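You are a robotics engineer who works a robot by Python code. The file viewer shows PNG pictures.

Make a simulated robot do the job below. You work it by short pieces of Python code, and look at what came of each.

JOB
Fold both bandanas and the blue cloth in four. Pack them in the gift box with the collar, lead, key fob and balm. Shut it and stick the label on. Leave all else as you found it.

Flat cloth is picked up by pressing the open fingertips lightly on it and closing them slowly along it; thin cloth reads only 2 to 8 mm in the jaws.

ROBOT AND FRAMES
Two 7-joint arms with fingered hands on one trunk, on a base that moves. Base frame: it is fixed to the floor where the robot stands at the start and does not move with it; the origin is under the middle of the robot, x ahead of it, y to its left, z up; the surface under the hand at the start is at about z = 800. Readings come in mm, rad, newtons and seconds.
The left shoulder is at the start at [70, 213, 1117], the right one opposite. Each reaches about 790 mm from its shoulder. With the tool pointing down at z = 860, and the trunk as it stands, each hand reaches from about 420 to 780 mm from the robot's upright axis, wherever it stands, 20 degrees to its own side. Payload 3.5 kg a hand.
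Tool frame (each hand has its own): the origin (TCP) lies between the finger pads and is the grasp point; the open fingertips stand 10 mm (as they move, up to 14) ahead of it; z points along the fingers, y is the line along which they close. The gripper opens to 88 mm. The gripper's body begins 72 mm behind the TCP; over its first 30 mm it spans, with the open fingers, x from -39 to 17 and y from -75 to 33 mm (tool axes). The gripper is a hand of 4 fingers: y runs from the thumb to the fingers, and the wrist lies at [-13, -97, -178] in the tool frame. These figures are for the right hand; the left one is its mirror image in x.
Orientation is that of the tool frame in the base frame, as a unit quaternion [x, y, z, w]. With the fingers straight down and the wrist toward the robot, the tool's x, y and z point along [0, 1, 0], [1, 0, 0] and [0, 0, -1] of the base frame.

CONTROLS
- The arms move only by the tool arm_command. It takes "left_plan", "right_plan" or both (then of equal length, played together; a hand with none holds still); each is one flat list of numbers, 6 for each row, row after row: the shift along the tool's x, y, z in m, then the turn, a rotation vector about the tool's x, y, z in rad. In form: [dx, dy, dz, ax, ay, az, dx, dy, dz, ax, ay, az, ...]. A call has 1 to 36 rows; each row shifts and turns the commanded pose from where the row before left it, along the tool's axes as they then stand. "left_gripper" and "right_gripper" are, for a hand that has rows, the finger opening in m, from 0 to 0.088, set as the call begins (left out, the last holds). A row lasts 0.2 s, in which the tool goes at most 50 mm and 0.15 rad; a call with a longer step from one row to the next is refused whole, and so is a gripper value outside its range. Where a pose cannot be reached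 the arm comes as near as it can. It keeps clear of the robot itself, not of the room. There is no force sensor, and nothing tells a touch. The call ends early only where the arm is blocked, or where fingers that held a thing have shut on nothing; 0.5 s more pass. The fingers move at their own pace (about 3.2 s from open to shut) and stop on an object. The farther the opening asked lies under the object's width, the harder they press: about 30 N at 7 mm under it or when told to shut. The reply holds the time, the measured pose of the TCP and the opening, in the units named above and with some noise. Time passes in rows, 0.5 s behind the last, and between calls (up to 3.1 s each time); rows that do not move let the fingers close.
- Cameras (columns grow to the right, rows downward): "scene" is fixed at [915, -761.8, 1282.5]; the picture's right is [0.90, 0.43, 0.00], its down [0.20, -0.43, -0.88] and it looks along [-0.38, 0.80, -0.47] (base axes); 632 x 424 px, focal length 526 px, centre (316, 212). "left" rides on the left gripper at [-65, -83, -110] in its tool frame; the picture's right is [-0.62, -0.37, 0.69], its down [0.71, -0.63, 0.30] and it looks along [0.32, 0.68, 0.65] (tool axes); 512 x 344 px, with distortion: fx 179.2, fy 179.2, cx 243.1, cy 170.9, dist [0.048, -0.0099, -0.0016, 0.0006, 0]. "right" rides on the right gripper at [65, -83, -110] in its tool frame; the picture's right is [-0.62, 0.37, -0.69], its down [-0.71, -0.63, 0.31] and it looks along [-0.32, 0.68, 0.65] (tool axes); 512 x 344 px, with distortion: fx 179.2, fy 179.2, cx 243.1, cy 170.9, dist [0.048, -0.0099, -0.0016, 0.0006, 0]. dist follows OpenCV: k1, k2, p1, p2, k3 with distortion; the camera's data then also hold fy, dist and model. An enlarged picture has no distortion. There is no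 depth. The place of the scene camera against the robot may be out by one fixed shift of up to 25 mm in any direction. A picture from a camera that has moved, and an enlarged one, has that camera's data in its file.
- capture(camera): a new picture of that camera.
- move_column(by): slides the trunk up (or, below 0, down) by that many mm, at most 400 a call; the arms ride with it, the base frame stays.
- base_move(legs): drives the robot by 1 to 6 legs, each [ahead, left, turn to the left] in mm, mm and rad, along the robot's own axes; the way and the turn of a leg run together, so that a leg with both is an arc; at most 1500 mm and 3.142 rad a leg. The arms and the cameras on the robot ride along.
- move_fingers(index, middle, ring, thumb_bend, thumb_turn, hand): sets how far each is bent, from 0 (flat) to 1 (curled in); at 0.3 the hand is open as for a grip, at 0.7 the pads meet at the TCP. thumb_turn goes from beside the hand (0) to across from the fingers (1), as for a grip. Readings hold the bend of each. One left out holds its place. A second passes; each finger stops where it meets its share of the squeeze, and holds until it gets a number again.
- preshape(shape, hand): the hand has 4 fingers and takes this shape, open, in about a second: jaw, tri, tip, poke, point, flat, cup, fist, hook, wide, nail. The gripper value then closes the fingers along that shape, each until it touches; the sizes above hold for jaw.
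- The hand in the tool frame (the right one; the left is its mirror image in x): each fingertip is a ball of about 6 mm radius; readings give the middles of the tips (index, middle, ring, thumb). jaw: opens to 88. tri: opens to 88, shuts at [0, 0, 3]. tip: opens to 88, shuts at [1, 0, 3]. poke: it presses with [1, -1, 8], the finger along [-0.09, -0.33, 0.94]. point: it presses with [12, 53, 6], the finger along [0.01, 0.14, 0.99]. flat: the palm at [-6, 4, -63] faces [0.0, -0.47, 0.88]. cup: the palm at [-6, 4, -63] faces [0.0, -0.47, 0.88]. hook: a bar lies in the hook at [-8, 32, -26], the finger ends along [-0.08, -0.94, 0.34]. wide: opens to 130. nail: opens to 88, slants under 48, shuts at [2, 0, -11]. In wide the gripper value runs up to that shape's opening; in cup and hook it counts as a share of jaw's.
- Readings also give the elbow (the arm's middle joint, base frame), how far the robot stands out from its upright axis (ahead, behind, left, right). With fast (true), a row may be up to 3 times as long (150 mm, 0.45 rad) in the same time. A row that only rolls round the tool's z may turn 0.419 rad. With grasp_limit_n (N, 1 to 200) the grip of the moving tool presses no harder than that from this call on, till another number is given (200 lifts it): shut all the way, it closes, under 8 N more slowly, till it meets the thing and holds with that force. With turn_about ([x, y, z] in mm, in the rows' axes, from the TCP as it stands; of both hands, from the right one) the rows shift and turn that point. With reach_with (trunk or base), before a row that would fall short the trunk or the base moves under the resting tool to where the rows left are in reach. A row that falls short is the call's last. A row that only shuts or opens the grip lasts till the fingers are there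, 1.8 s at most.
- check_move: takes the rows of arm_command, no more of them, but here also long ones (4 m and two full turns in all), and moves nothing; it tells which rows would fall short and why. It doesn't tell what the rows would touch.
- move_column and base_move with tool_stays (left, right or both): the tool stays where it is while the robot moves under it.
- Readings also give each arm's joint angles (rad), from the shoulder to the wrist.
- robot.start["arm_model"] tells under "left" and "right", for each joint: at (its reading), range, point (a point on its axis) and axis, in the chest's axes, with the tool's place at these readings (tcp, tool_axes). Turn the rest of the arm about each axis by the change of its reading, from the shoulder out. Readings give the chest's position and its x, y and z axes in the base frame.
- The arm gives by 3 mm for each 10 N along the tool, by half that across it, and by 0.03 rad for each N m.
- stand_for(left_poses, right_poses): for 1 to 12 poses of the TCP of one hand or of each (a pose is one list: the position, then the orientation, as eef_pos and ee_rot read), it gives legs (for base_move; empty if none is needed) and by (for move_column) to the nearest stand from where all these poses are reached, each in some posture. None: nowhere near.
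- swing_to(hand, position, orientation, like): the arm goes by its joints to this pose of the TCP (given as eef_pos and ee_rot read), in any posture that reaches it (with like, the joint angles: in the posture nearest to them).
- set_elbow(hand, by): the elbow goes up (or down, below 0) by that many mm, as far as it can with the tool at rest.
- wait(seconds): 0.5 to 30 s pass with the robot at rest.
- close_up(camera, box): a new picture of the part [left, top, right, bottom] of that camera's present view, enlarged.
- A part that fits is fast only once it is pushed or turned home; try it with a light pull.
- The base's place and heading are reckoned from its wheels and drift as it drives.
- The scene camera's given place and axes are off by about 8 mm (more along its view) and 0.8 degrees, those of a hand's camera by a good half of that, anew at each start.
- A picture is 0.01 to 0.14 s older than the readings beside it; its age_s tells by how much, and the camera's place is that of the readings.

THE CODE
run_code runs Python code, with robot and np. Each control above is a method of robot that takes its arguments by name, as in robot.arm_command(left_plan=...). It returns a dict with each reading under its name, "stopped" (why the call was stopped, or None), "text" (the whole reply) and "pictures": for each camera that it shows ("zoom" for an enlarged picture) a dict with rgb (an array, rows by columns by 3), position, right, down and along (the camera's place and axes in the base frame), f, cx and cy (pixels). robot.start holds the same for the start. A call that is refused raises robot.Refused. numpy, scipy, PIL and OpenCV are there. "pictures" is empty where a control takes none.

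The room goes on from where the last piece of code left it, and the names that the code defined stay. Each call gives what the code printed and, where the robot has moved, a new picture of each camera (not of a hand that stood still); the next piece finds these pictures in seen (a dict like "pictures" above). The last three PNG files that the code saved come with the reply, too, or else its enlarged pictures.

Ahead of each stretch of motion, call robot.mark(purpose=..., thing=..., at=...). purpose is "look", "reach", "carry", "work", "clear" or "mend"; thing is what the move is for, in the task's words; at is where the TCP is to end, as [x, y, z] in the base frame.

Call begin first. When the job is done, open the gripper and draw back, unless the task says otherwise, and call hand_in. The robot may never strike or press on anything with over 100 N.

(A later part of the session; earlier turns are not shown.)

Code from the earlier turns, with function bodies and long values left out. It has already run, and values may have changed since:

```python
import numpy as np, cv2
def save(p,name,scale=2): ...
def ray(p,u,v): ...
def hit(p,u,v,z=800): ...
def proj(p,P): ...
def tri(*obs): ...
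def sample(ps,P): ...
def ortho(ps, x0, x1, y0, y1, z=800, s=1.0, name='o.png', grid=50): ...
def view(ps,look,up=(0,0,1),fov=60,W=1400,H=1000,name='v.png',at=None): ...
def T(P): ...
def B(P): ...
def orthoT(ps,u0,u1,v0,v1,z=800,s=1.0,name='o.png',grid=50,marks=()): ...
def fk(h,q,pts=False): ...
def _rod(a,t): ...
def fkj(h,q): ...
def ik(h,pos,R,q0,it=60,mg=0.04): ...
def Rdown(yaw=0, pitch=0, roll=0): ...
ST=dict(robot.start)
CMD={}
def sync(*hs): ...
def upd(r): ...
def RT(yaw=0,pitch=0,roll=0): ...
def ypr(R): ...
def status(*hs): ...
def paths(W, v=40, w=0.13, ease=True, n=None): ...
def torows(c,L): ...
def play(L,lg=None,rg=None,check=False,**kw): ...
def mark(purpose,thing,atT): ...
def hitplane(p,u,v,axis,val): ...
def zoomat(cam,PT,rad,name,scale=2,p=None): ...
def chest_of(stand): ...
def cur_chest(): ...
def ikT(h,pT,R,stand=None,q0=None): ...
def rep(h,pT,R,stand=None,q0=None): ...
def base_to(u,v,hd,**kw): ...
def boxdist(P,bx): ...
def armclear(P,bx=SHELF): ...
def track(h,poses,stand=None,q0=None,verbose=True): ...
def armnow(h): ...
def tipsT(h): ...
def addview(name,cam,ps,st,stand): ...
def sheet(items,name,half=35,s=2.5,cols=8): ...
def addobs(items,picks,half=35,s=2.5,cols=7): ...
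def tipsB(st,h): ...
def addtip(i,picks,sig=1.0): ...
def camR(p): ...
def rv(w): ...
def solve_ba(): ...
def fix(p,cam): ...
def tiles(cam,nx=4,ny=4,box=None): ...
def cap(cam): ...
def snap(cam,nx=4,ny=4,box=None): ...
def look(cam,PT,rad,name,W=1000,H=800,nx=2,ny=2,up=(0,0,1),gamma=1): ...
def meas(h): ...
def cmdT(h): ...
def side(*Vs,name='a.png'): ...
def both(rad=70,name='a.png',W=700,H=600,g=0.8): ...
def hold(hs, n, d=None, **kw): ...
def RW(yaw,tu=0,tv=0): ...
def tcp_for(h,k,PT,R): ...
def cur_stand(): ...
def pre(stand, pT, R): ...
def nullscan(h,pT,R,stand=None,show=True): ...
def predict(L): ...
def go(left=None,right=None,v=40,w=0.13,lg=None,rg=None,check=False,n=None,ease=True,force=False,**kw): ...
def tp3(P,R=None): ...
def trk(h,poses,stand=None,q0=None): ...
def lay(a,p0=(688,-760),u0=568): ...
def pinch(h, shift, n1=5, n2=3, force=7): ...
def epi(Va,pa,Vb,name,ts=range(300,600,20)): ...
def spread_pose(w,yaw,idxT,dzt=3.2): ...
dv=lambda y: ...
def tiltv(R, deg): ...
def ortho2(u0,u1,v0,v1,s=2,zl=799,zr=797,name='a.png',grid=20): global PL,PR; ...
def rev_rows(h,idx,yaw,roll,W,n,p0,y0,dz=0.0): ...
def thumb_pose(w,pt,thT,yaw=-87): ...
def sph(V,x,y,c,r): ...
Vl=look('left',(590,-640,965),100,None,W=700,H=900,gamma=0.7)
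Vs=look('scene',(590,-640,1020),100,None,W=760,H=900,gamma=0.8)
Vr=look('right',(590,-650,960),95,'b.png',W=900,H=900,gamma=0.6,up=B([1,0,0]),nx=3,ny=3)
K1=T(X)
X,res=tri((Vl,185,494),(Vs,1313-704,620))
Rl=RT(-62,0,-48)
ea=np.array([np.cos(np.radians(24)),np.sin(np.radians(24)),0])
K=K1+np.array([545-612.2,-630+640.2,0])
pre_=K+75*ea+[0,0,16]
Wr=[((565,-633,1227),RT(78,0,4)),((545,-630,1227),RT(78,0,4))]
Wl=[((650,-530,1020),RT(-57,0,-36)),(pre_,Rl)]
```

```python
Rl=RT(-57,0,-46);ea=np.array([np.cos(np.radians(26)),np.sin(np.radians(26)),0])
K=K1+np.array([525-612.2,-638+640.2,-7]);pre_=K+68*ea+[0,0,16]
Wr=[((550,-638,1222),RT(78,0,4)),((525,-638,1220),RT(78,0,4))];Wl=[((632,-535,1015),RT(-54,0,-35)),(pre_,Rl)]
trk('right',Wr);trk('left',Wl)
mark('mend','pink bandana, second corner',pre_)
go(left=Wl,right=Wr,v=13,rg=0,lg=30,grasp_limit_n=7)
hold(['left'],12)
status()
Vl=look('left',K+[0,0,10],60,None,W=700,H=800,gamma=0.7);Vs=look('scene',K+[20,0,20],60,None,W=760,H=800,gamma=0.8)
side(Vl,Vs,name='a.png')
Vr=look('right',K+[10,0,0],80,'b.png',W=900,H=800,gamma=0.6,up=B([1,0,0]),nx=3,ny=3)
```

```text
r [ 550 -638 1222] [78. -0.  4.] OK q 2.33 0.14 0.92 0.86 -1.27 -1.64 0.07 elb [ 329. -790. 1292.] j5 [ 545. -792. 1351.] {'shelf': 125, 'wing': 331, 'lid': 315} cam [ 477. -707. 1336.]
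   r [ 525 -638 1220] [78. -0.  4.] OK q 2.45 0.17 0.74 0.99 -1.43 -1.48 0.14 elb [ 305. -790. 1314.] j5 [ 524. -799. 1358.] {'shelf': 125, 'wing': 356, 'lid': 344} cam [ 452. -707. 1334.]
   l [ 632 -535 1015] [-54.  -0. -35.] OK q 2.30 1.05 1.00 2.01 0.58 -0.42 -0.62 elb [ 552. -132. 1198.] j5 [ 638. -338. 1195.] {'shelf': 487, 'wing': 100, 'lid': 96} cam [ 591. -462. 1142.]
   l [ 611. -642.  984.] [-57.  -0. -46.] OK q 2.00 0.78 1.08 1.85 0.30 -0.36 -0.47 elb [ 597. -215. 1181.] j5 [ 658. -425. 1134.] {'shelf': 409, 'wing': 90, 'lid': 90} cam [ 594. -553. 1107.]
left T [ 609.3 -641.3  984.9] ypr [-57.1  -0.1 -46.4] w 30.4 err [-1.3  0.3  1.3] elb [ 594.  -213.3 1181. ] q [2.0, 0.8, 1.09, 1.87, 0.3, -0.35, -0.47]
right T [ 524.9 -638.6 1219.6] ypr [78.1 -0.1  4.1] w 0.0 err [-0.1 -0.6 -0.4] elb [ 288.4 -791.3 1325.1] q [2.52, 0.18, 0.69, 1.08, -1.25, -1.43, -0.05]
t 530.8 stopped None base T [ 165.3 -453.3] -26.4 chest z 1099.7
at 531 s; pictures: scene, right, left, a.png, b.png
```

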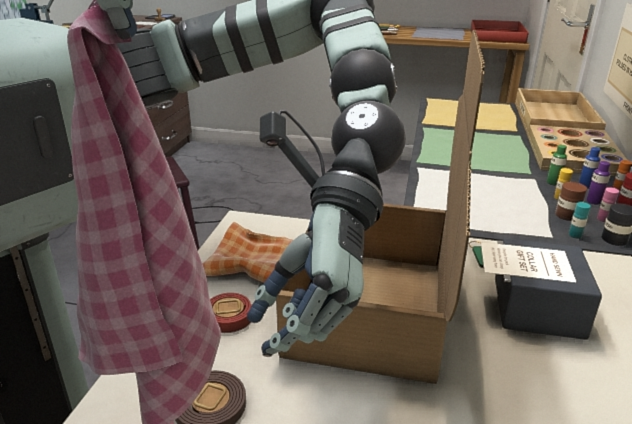

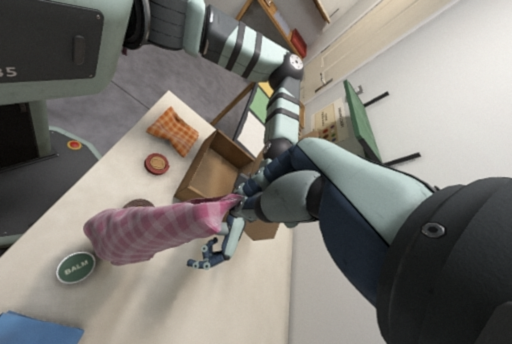

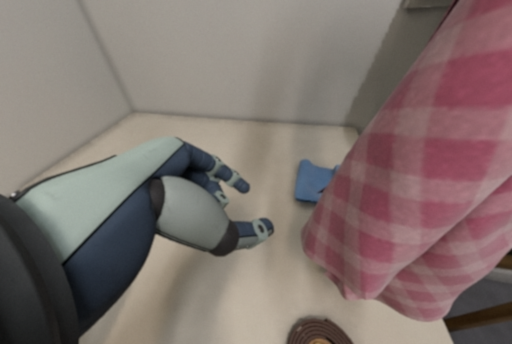

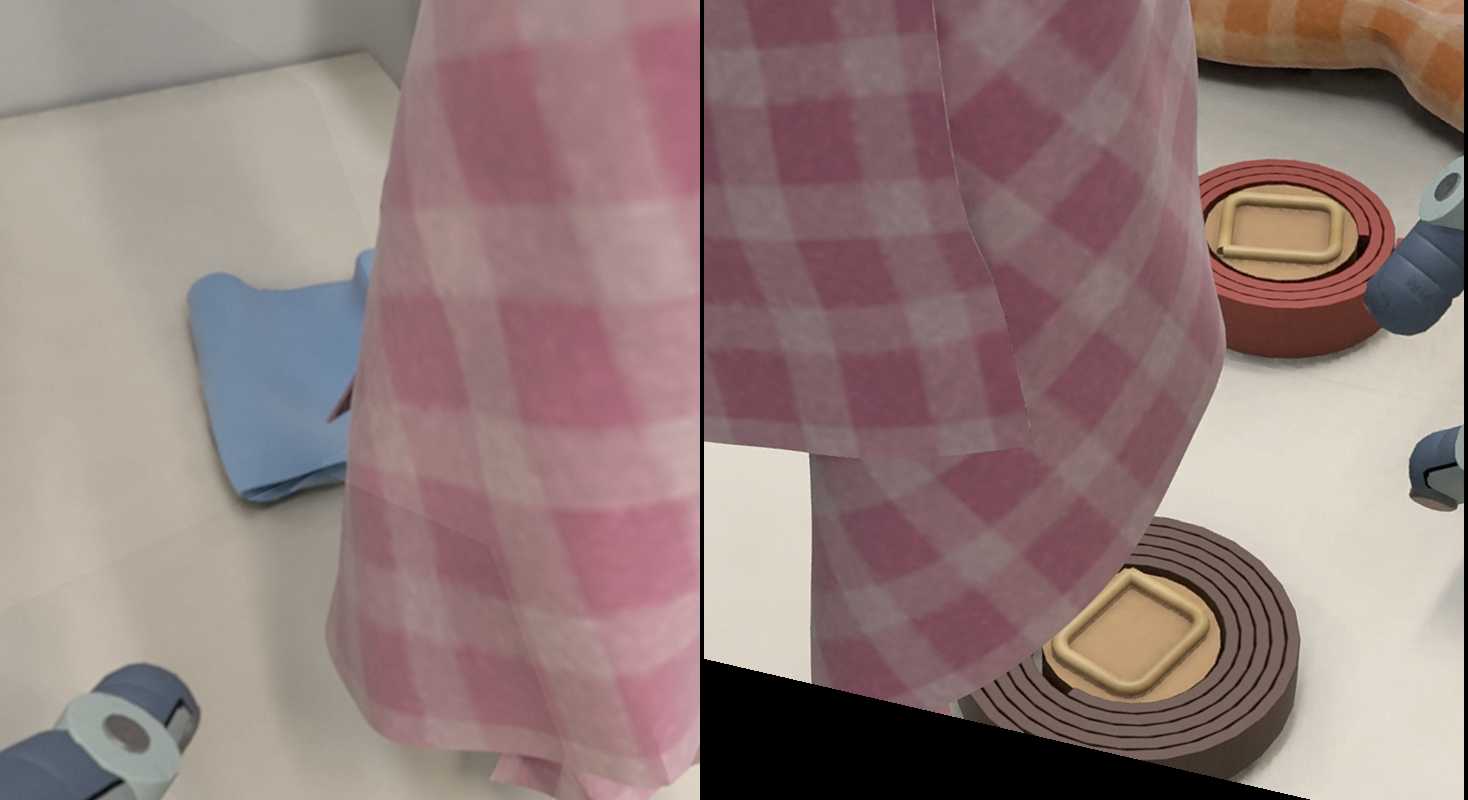

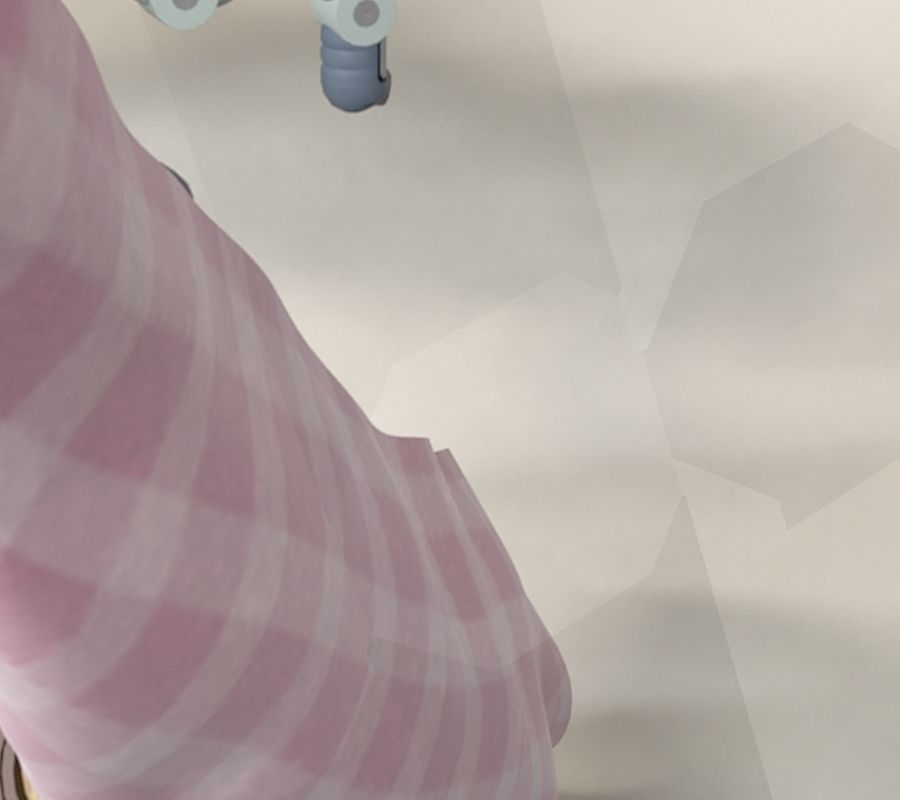

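```python
tp=tipsT('left')[[0,3]];print(tp)
print('tips in scene',proj(Vs,B(tp))+[704,0],'in right',proj(Vr,B(tp)),'in left',proj(Vl,B(tp)))
def calib(V,P,px):
    o,d=ray(V,*px);off=P-(o+d*((P-o)@d));W=dict(V);W['position']=np.array(V['position'])+off;return W,T(off)
Vs2,off=calib(Vs,B(tp[1]),(1408-704,293));print(off)
Vr2,off=calib(Vr,B(tp[0]),(352,80));print(off)
X,res=tri((Vl,328,423),(Vs2,1032-704,445),(Vr2,448,449));K1=T(X);print(K1,res)
X,res=tri((Vs2,900-704,458),(Vr2,505,560));print('edge',T(X),res)
X,res=tri((Vl,327,635),(Vs2,1225-704,345));print('nose',T(X),res)
print(T(np.array(Vl['position'])))
```

```text
[[ 618.9 -660.4  983.7]
 [ 596.2 -624.   983.6]]
tips in scene [[1396.9  482.8]
 [1364.1  306.3]] in right [[379.4  57.5]
 [175.1 184.1]] in left [[-74.8 547.2]
 [139.8 714.4]]
[-5.9 -4.2 -2.3]
[ 3.7 -5.   0.9]
[ 553.2 -675.2  970.1] [1.0, 0.5, 1.2]
edge [ 534.4 -685.8  967.5] [0.3, 0.3]
nose [ 567.8 -634.8  968.5] [0.4, 0.4]
[ 593.9 -556.9 1103.1]
at 531 s; pictures: none, as the robot has not moved
```

```python
ea=np.array([np.cos(np.radians(29)),np.sin(np.radians(29)),0]);nn=np.array([-ea[1],ea[0],0])
Rl=RT(-63,0,-46);Pk=np.array([539.5,-678,983.])
w1=tcp_for('left',[0,0,3.5],Pk+24*ea-9*nn,Rl)
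trk('left',[(w1,Rl),(w1-24*ea,Rl)])
go(left=[(w1+22*ea-2*nn,Rl),(w1,Rl)],v=10,lg=17,grasp_limit_n=7)
hold(['left'],3);status('left');print(tipsT('left')[[0,3]])
Vs=look('scene',Pk+[10,0,0],45,None,W=760,H=800,gamma=0.8);Vr=look('right',Pk+[10,0,0],50,None,W=760,H=800,gamma=0.6,up=B([1,0,0]))
side(Vs,Vr,name='a.png')
```

```text
l [ 567. -673.  985.] [-63.  -0. -46.] OK q 1.98 0.68 1.13 1.86 0.28 -0.35 -0.46 elb [ 603. -247. 1185.] j5 [ 638. -462. 1136.] {'shelf': 360, 'wing': 97, 'lid': 97} cam [ 560. -584. 1109.]
   l [ 546. -685.  985.] [-63.  -0. -46.] OK q 1.97 0.64 1.14 1.91 0.28 -0.28 -0.42 elb [ 604. -257. 1187.] j5 [ 622. -474. 1137.] {'shelf': 337, 'wing': 120, 'lid': 124} cam [ 539. -595. 1109.]
left T [ 565.4 -673.2  987.6] ypr [-63.2  -0.1 -46.2] w 15.2 err [-1.7 -0.1  2.2] elb [ 600.  -246.2 1187.9] q [1.99, 0.68, 1.12, 1.89, 0.27, -0.34, -0.45]
t 533.5 stopped None base T [ 165.3 -453.3] -26.4 chest z 1099.7
[[ 569.3 -686.8  984.8]
 [ 556.9 -660.8  985.6]]
at 533 s; pictures: scene, left, a.png
```

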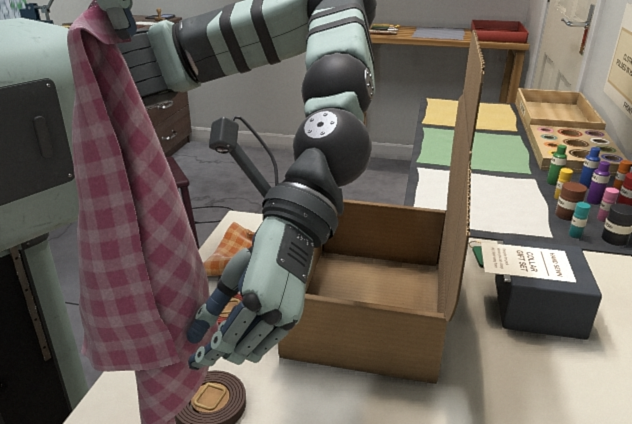

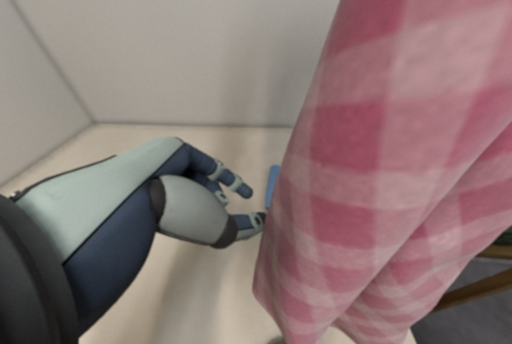

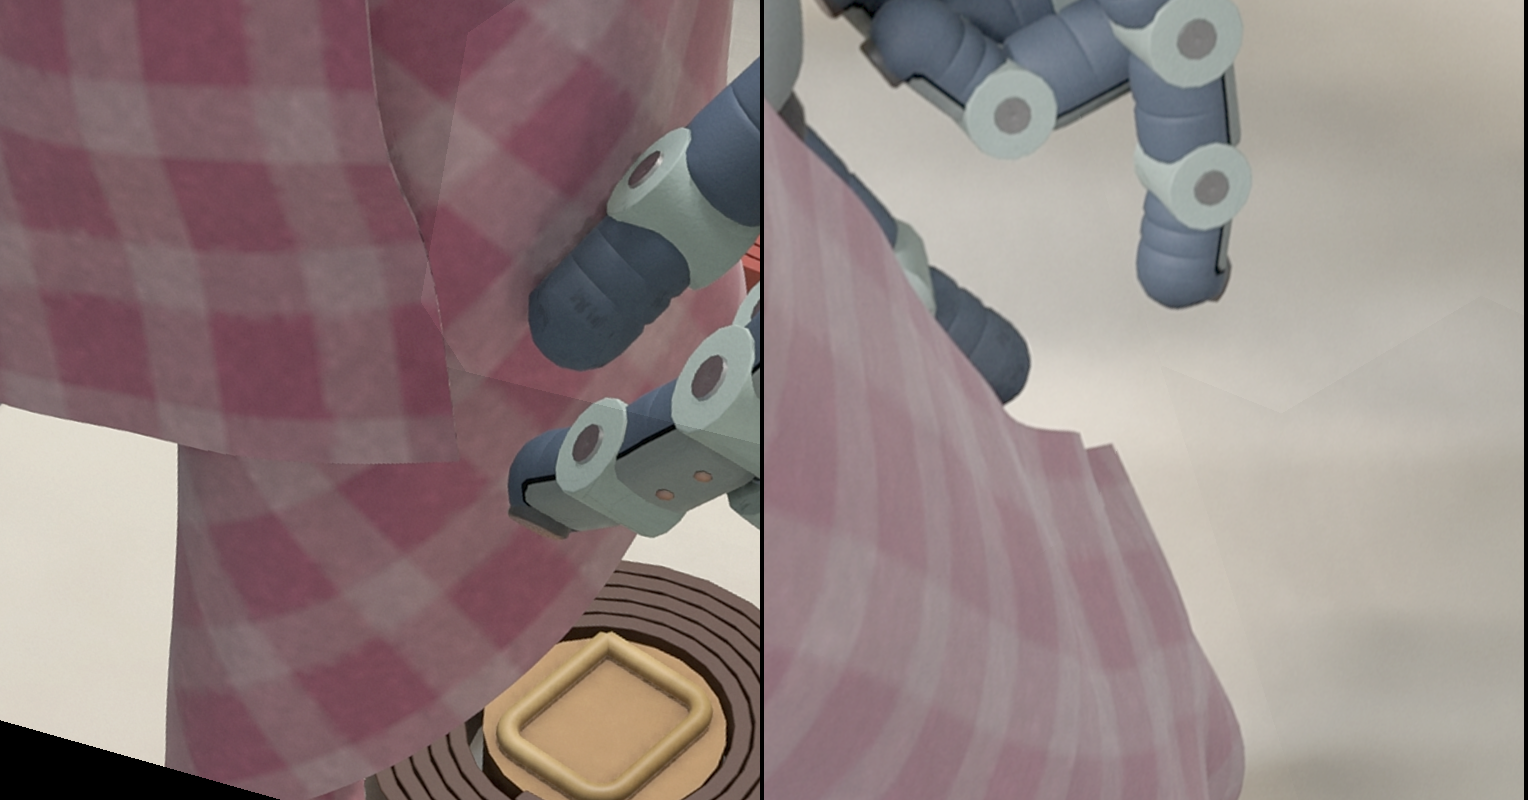

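```python
p=T(CMD['left'][0])
go(left=[(p-25*ea+[0,0,-3]+1.5*nn,None)],v=7,n=4)
Vs=look('scene',Pk+[5,0,0],45,None,W=760,H=800,gamma=0.8);Vr=look('right',Pk+[5,0,0],50,None,W=760,H=800,gamma=0.6,up=B([1,0,0]))
side(Vs,Vr,name='a.png');print(tipsT('left')[[0,3]])
```

```text
[[ 547.  -697.4  981.4]
 [ 534.6 -671.5  982.2]]
at 535 s; pictures: scene, left, a.png
```

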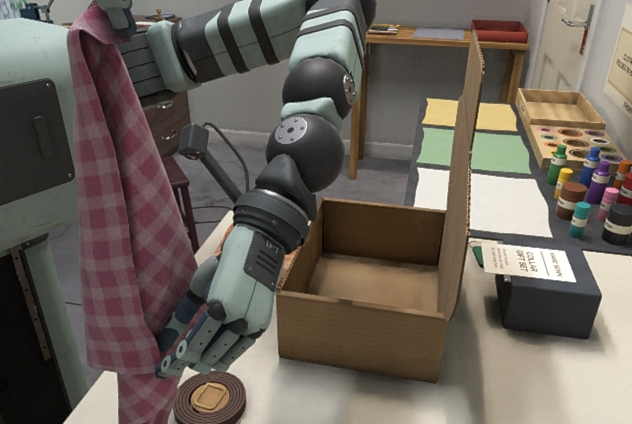

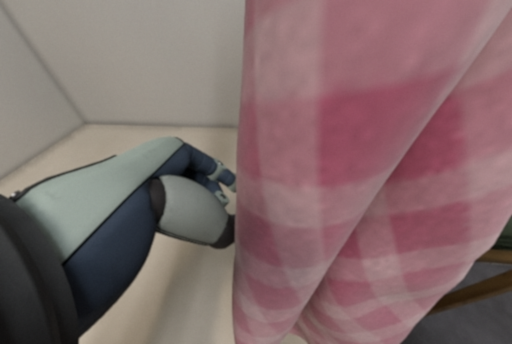

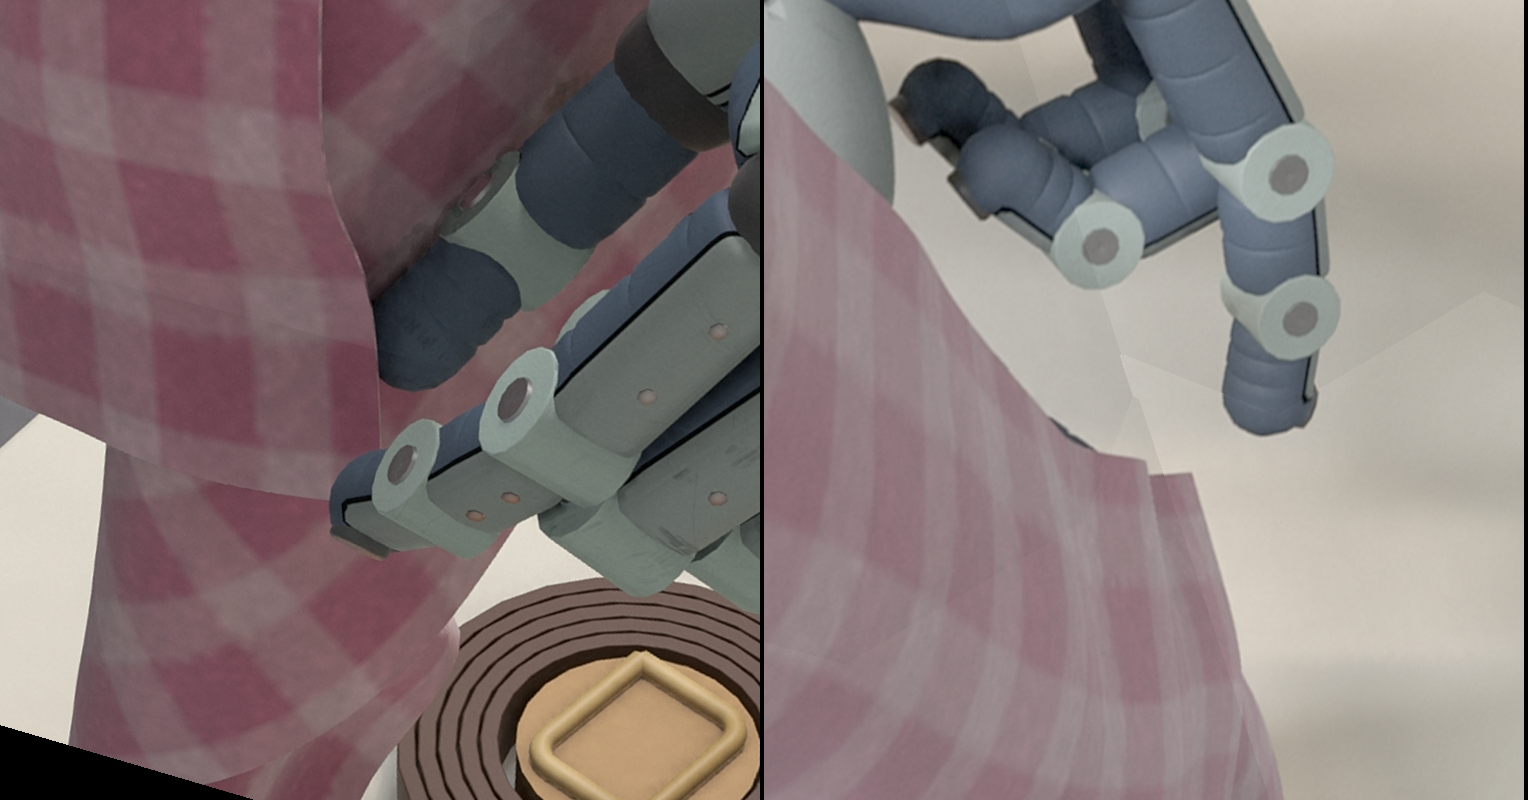

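```python
p=T(CMD['left'][0]);e2=np.array([np.cos(np.radians(30)),np.sin(np.radians(30)),0])
go(left=[(p-17*e2-1*nn+[0,0,-2],None)],v=6,n=3)
Vs=look('scene',Pk+[-8,-8,0],45,None,W=760,H=800,gamma=0.8);Vr=look('right',Pk+[-8,-8,0],50,None,W=760,H=800,gamma=0.6,up=B([1,0,0]))
side(Vs,Vr,name='a.png');print(tipsT('left')[[0,3]])
```

```text
[[ 532.8 -706.5  979.7]
 [ 520.4 -680.5  980.5]]
at 537 s; pictures: scene, left, a.png
```

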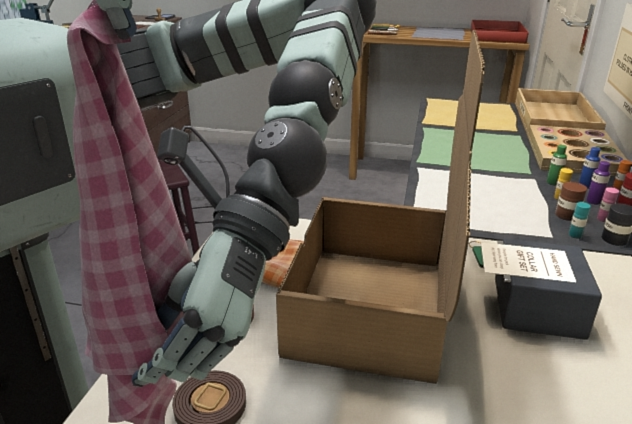

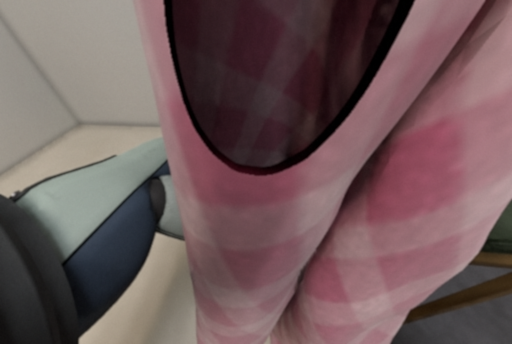

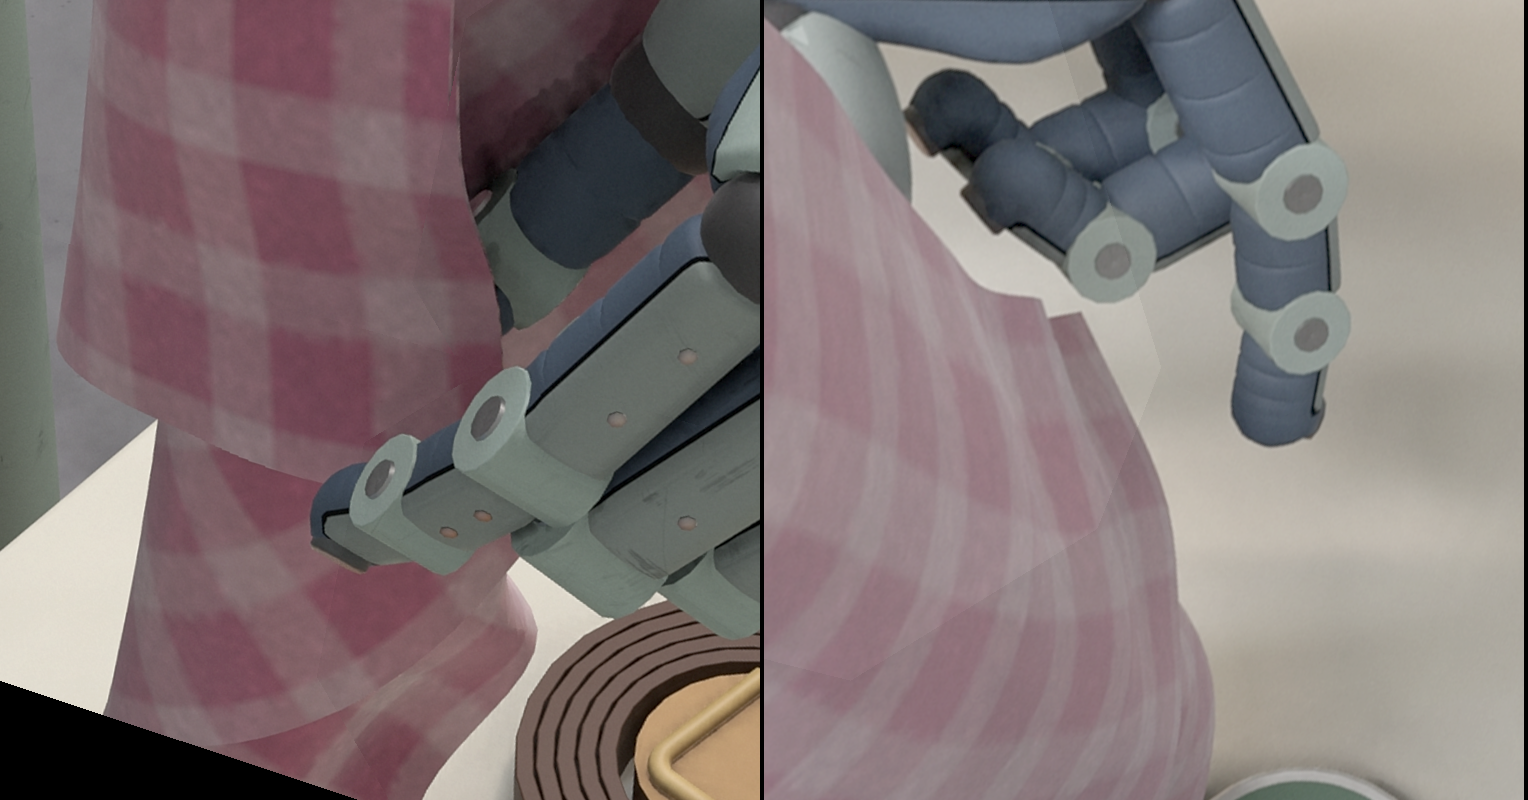

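```python
hold(['left'],3,{'left':2*e2+2*nn},lg=0,grasp_limit_n=7)
status('left');print(np.array(ST['left_fingertips'])[[0,3]])
Vs=look('scene',Pk+[-8,-8,0],45,None,W=760,H=800,gamma=0.8);Vr=look('right',Pk+[-8,-8,0],50,None,W=760,H=800,gamma=0.6,up=B([1,0,0]))
side(Vs,Vr,name='a.png');print(tipsT('left')[[0,3]])
```

```text
left T [ 530.6 -689.9  982.8] ypr [-63.2  -0.1 -46.2] w 0.0 err [-0.4  0.7  2.4] elb [ 602.4 -262.2 1190.1] q [1.98, 0.63, 1.14, 1.96, 0.26, -0.22, -0.39]
t 538.4 stopped None base T [ 165.3 -453.3] -26.4 chest z 1099.7
[[-1.   4.9  4.3]
 [-0.4 -6.3  4.6]]
[[ 529.4 -695.9  980.6]
 [ 524.5 -685.8  980. ]]
at 540 s; pictures: scene, left, a.png
```

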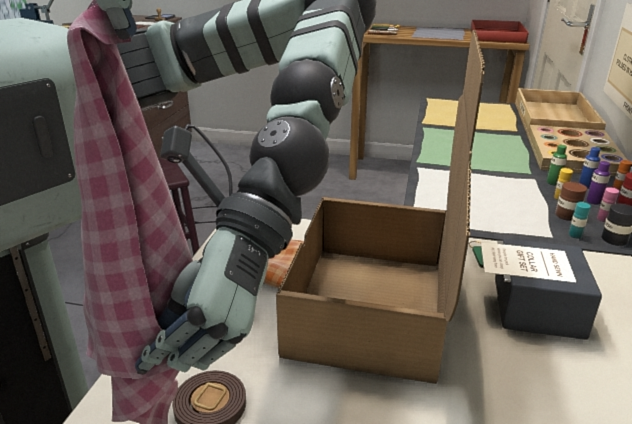

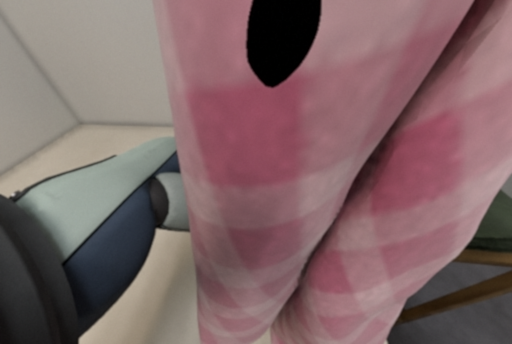

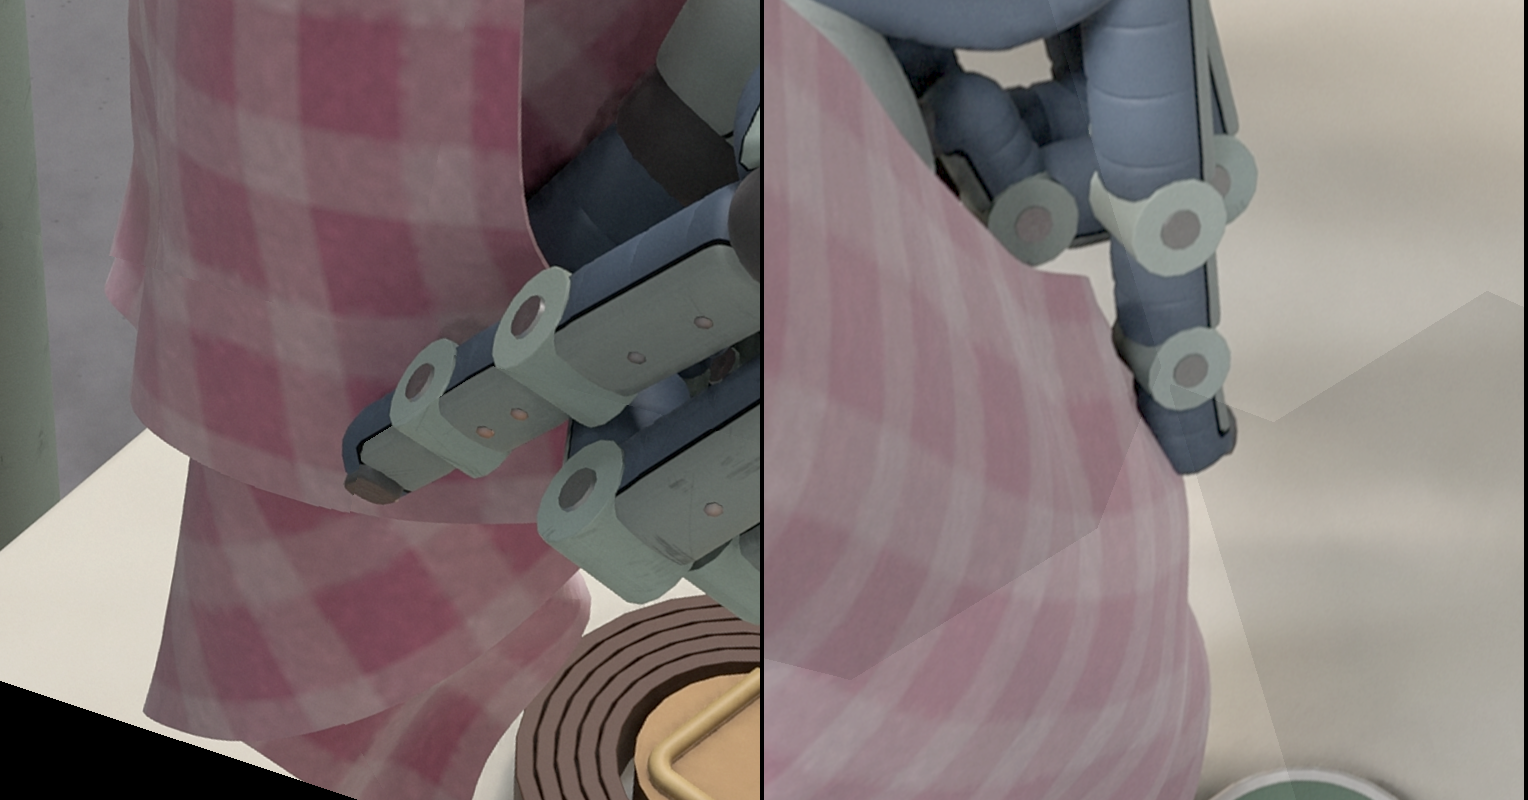

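```python
Wl=[((575,-660,1010),RT(-52,0,-34)),((600,-610,1060),RT(-35,0,-14)),((595,-572,1092),RT(-20,0,3))]
Wr=[((505,-690,1205),RT(52,0,2)),((535,-765,1155),RT(25,0,-4)),((595,-818,1092),RT(0,0,-12))]
L=paths({'left':Wl,'right':Wr},v=16,w=0.11)
print([round(np.linalg.norm((a[0]+a[1]@np.array([-65,-83,-110.]))-(b[0]+b[1]@np.array([65,-83,-110.])))) for a,b in zip(L['left'],L['right'])])
print([round(np.linalg.norm(a[0]-b[0])) for a,b in zip(L['left'],L['right'])])
trk('left',Wl);trk('right',Wr)
go(left=Wl,right=Wr,v=16,w=0.11,check=True)
```

```text
[264, 263, 261, 257, 251, 242, 231, 219, 207, 194, 181, 168, 157, 146, 137, 129, 125, 124]
[240, 230, 222, 215, 208, 201, 195, 191, 189, 190, 193, 198, 205, 212, 221, 231, 241, 246]
   l [ 575 -660 1010] [-52.  -0. -34.] OK q 2.20 0.66 1.11 2.01 0.49 -0.13 -0.29 elb [ 582. -240. 1234.] j5 [ 592. -460. 1195.] {'shelf': 326, 'wing': 157, 'lid': 156} cam [ 530. -590. 1138.]
   l [ 600 -610 1060] [-35.  -0. -14.] OK q 2.53 0.54 1.11 2.07 0.90 -0.13 -0.02 elb [ 526. -249. 1311.] j5 [ 518. -470. 1279.] {'shelf': 350, 'wing': 165, 'lid': 170} cam [ 511. -592. 1182.]
   l [ 595 -572 1092] [-20.  -0.   3.] OK q 2.73 0.29 1.11 2.01 1.20 -0.33 0.14 elb [ 465. -297. 1360.] j5 [ 449. -514. 1311.] {'shelf': 341, 'wing': 217, 'lid': 203} cam [ 493. -610. 1198.]
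   r [ 505 -690 1205] [52. -0.  2.] OK q 2.93 0.03 -0.03 1.48 -1.28 -0.92 -0.15 elb [ 213. -723. 1382.] j5 [ 410. -829. 1384.] {'shelf': 134, 'wing': 374, 'lid': 363} cam [ 406. -718. 1317.]
   r [ 535 -765 1155] [25. -0. -4.] OK q 2.92 -0.29 -0.47 1.69 -1.21 -0.52 -0.19 elb [ 246. -650. 1374.] j5 [ 384. -826. 1361.] {'shelf': 155, 'wing': 408, 'lid': 419} cam [ 429. -734. 1260.]
   r [ 595 -818 1092] [  0.  -0. -12.] OK q 2.84 -0.36 -0.28 1.74 -0.59 -0.36 -0.10 elb [ 277. -636. 1358.] j5 [ 437. -783. 1306.] {'shelf': 158, 'wing': 349, 'lid': 399} cam [ 512. -732. 1186.]
left {'shelf': 326, 'wing': 154, 'lid': 154} ik miss 0
right {'shelf': 134, 'wing': 348, 'lid': 364} ik miss 0
18 rows: every row is in reach
at 543 s; pictures: scene
```

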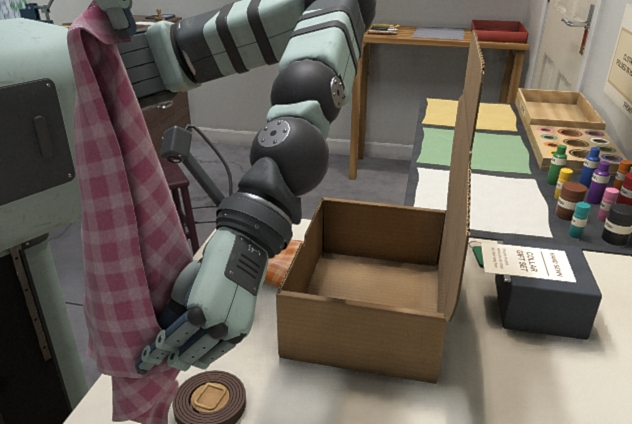

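```python
Wl=[((585,-660,1022),RT(-52,0,-34)),((612,-610,1080),RT(-35,0,-14)),((610,-572,1112),RT(-20,0,3))]
Wr=[((525,-690,1218),RT(52,0,2)),((560,-765,1175),RT(25,0,-4)),((610,-820,1112),RT(0,0,-12))]
mark('mend','pink bandana, spread it',Wl[-1][0])
go(left=Wl,right=Wr,v=16,w=0.11,lg=0,rg=0,grasp_limit_n=7)
hold(['left'],4)
status();print(np.array(ST['left_fingertips'])[[0,3]],np.array(ST['right_fingertips'])[[0,3]])
Va=look('left',(610,-700,1000),200,None,W=760,H=800,gamma=0.7);Vb=look('right',(610,-720,1000),200,None,W=760,H=800,gamma=0.7)
side(Va,Vb,name='b.png')
```

```text
left T [ 610.2 -571.5 1113.2] ypr [-20.5  -0.3   2.7] w 0.0 err [0.2 0.5 1.2] elb [ 460.3 -291.  1362. ] q [2.75, 0.3, 1.09, 1.94, 1.21, -0.37, 0.04]
right T [ 610.1 -820.4 1112.4] ypr [  0.4   0.  -12.1] w 0.0 err [ 0.1 -0.4  0.4] elb [ 269.6 -655.4 1362.9] q [2.84, -0.29, -0.19, 1.64, -0.49, -0.46, -0.12]
t 547.9 stopped None base T [ 165.3 -453.3] -26.4 chest z 1099.4
[[-0.2  3.7  4.3]
 [-0.1 -7.5  3.3]] [[ 2.5  0.8  4.1]
 [-6.3 -4.2  2.8]]
at 549 s; pictures: scene, right, left, b.png
```

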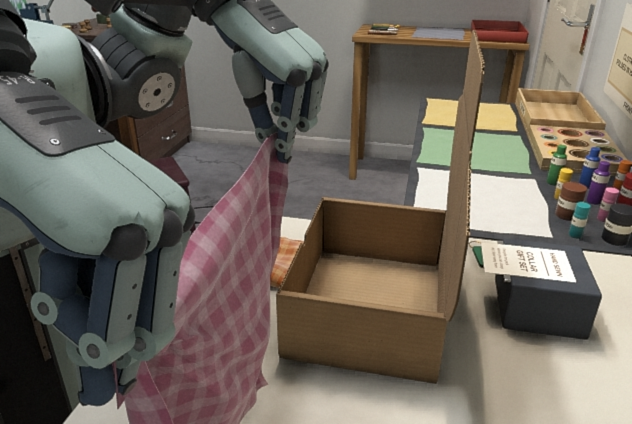

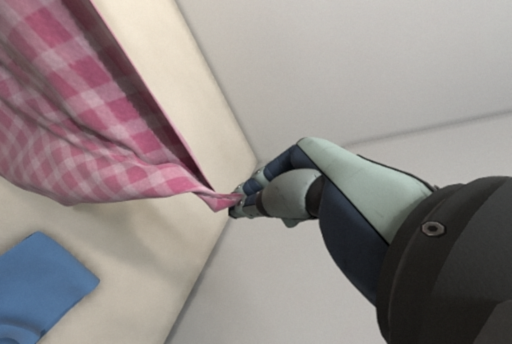

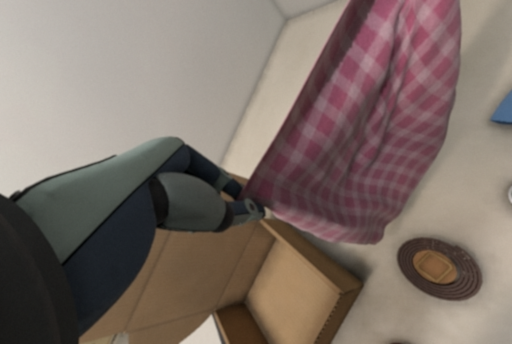

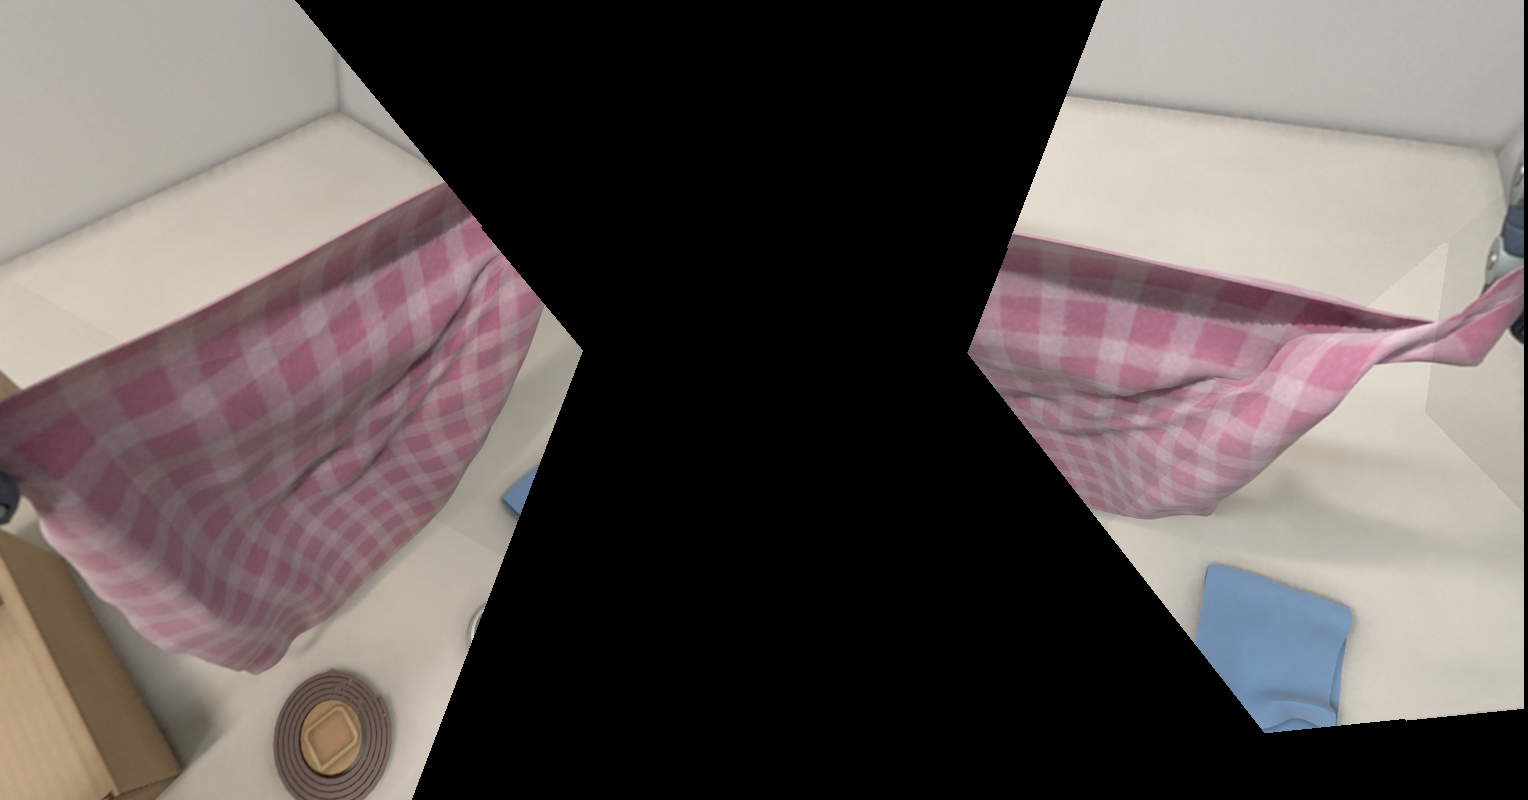

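```python
pr_=T(meas('right')[0])
Vr=look('right',pr_+[0,30,-10],45,None,W=760,H=760,gamma=0.7);Vs=look('scene',pr_+[0,40,0],60,None,W=760,H=760,gamma=0.7)
side(Vr,Vs,name='a.png')
Vs=look('scene',(620,-660,980),140,'b.png',W=1000,H=900,gamma=0.7)
```

```text
at 555 s; pictures: a.png, b.png
```

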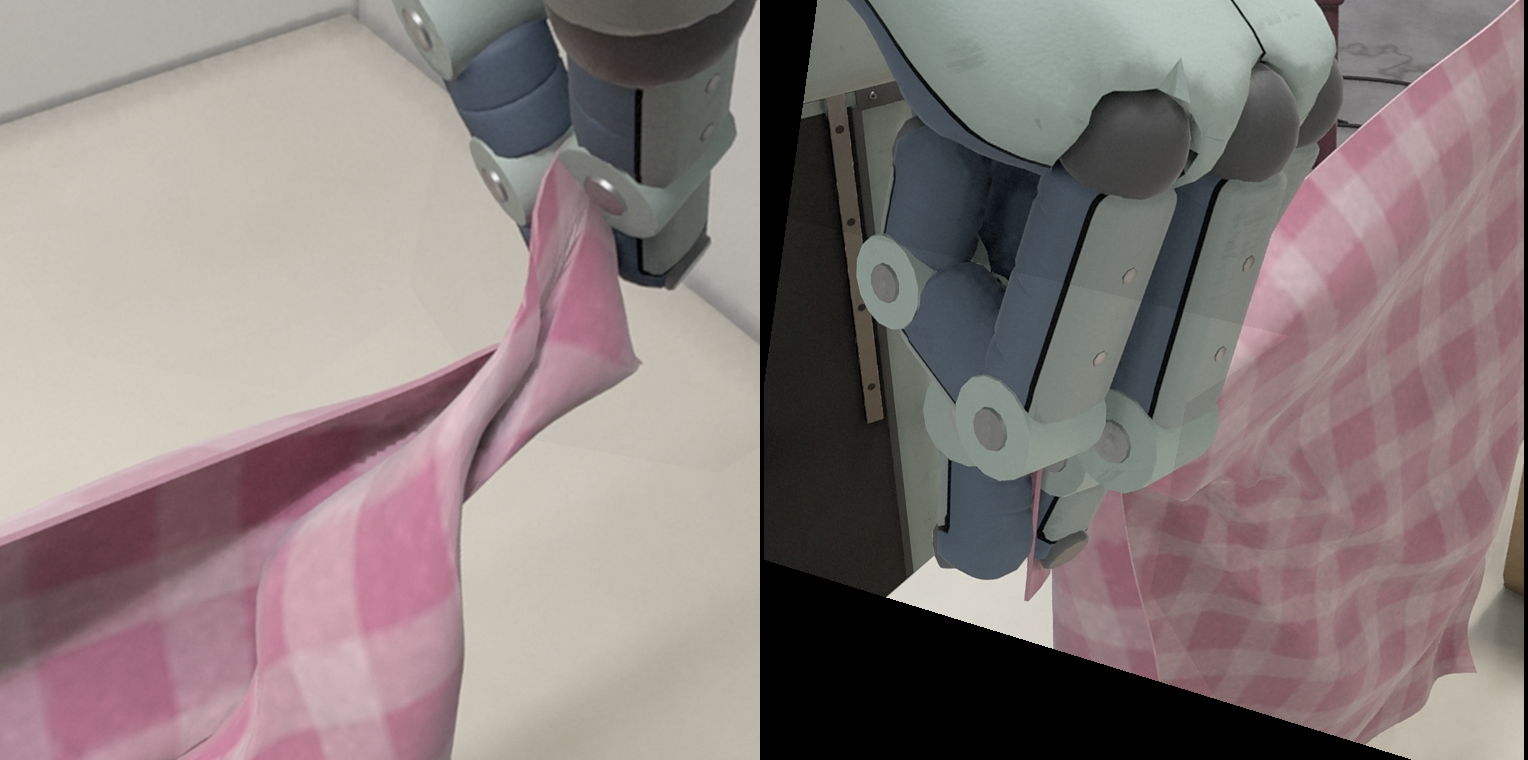

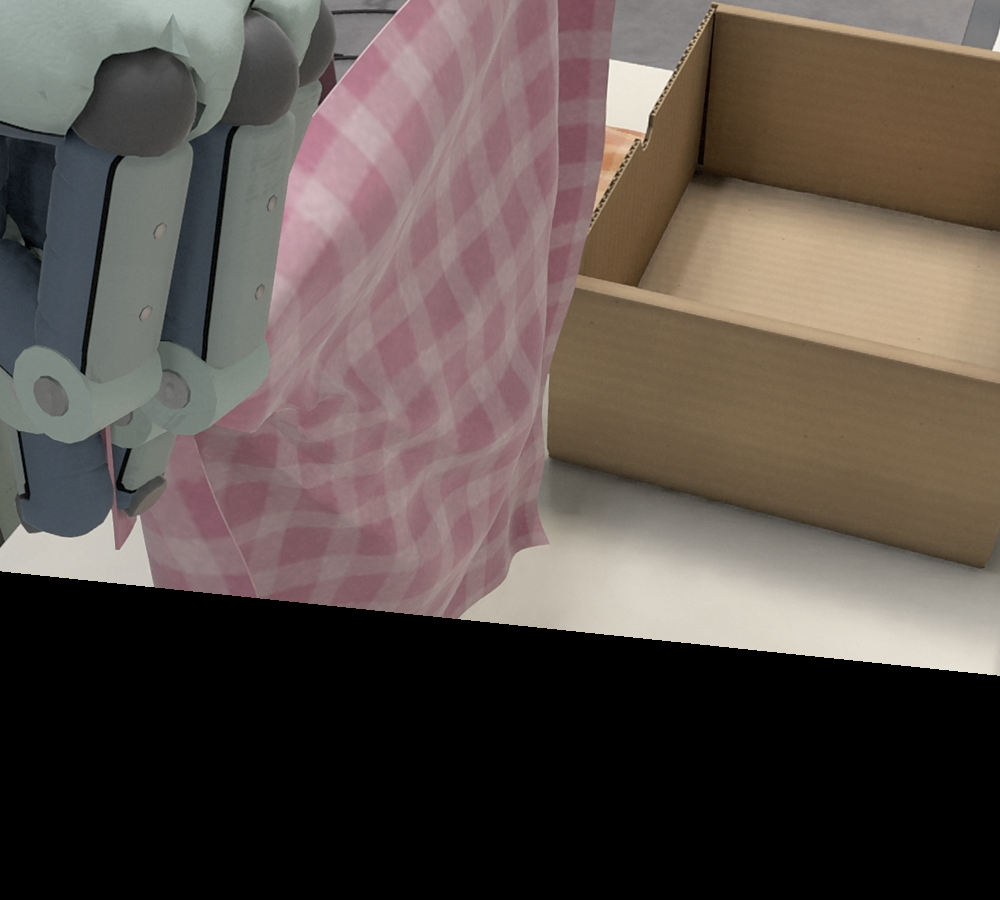

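```python
Wr=[((610,-800,1122),RT(-35,0,-8)),((610,-800,1125),RT(-75,0,0))]
trk('right',Wr)
go(right=Wr,v=10,w=0.11,rg=0,grasp_limit_n=7)
hold(['right'],3)
status();print(np.array(ST['right_fingertips'])[[0,3]])
pr_=T(meas('right')[0])
Vr=look('right',pr_+[0,20,-20],55,None,W=760,H=760,gamma=0.7);Vs=look('scene',pr_+[0,40,0],70,None,W=760,H=760,gamma=0.7)
side(Vr,Vs,name='a.png')
Va=look('left',(610,-700,1000),200,'b.png',W=900,H=800,gamma=0.7)
```

```text
r [ 610 -800 1122] [-35.  -0.  -8.] OK q 2.88 -0.36 0.04 1.59 -0.00 -0.69 0.35 elb [ 270. -624. 1358.] j5 [ 475. -706. 1321.] {'shelf': 158, 'wing': 316, 'lid': 349} cam [ 588. -687. 1222.]
   r [ 610 -800 1125] [-75.  -0.   0.] OK q 2.73 -0.36 0.26 1.35 0.72 -0.95 0.60 elb [ 304. -634. 1339.] j5 [ 524. -656. 1307.] {'shelf': 158, 'wing': 295, 'lid': 314} cam [ 651. -703. 1235.]
left T [ 610.2 -571.2 1113.2] ypr [-20.5  -0.3   2.7] w 0.0 err [0.2 0.8 1.2] elb [ 460.3 -291.  1362. ] q [2.75, 0.3, 1.09, 1.94, 1.21, -0.37, 0.04]
right T [ 610.5 -800.2 1125.3] ypr [-74.9   0.2  -0.1] w 0.0 err [ 0.5 -0.2  0.3] elb [ 310.4 -655.7 1337. ] q [2.67, -0.3, 0.41, 1.28, 1.02, -0.88, 0.41]
t 558.7 stopped None base T [ 165.3 -453.3] -26.4 chest z 1099.9
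[[ 2.5  0.8  4.1]
 [-6.3 -4.2  2.8]]
at 562 s; pictures: scene, right, a.png, b.png
```

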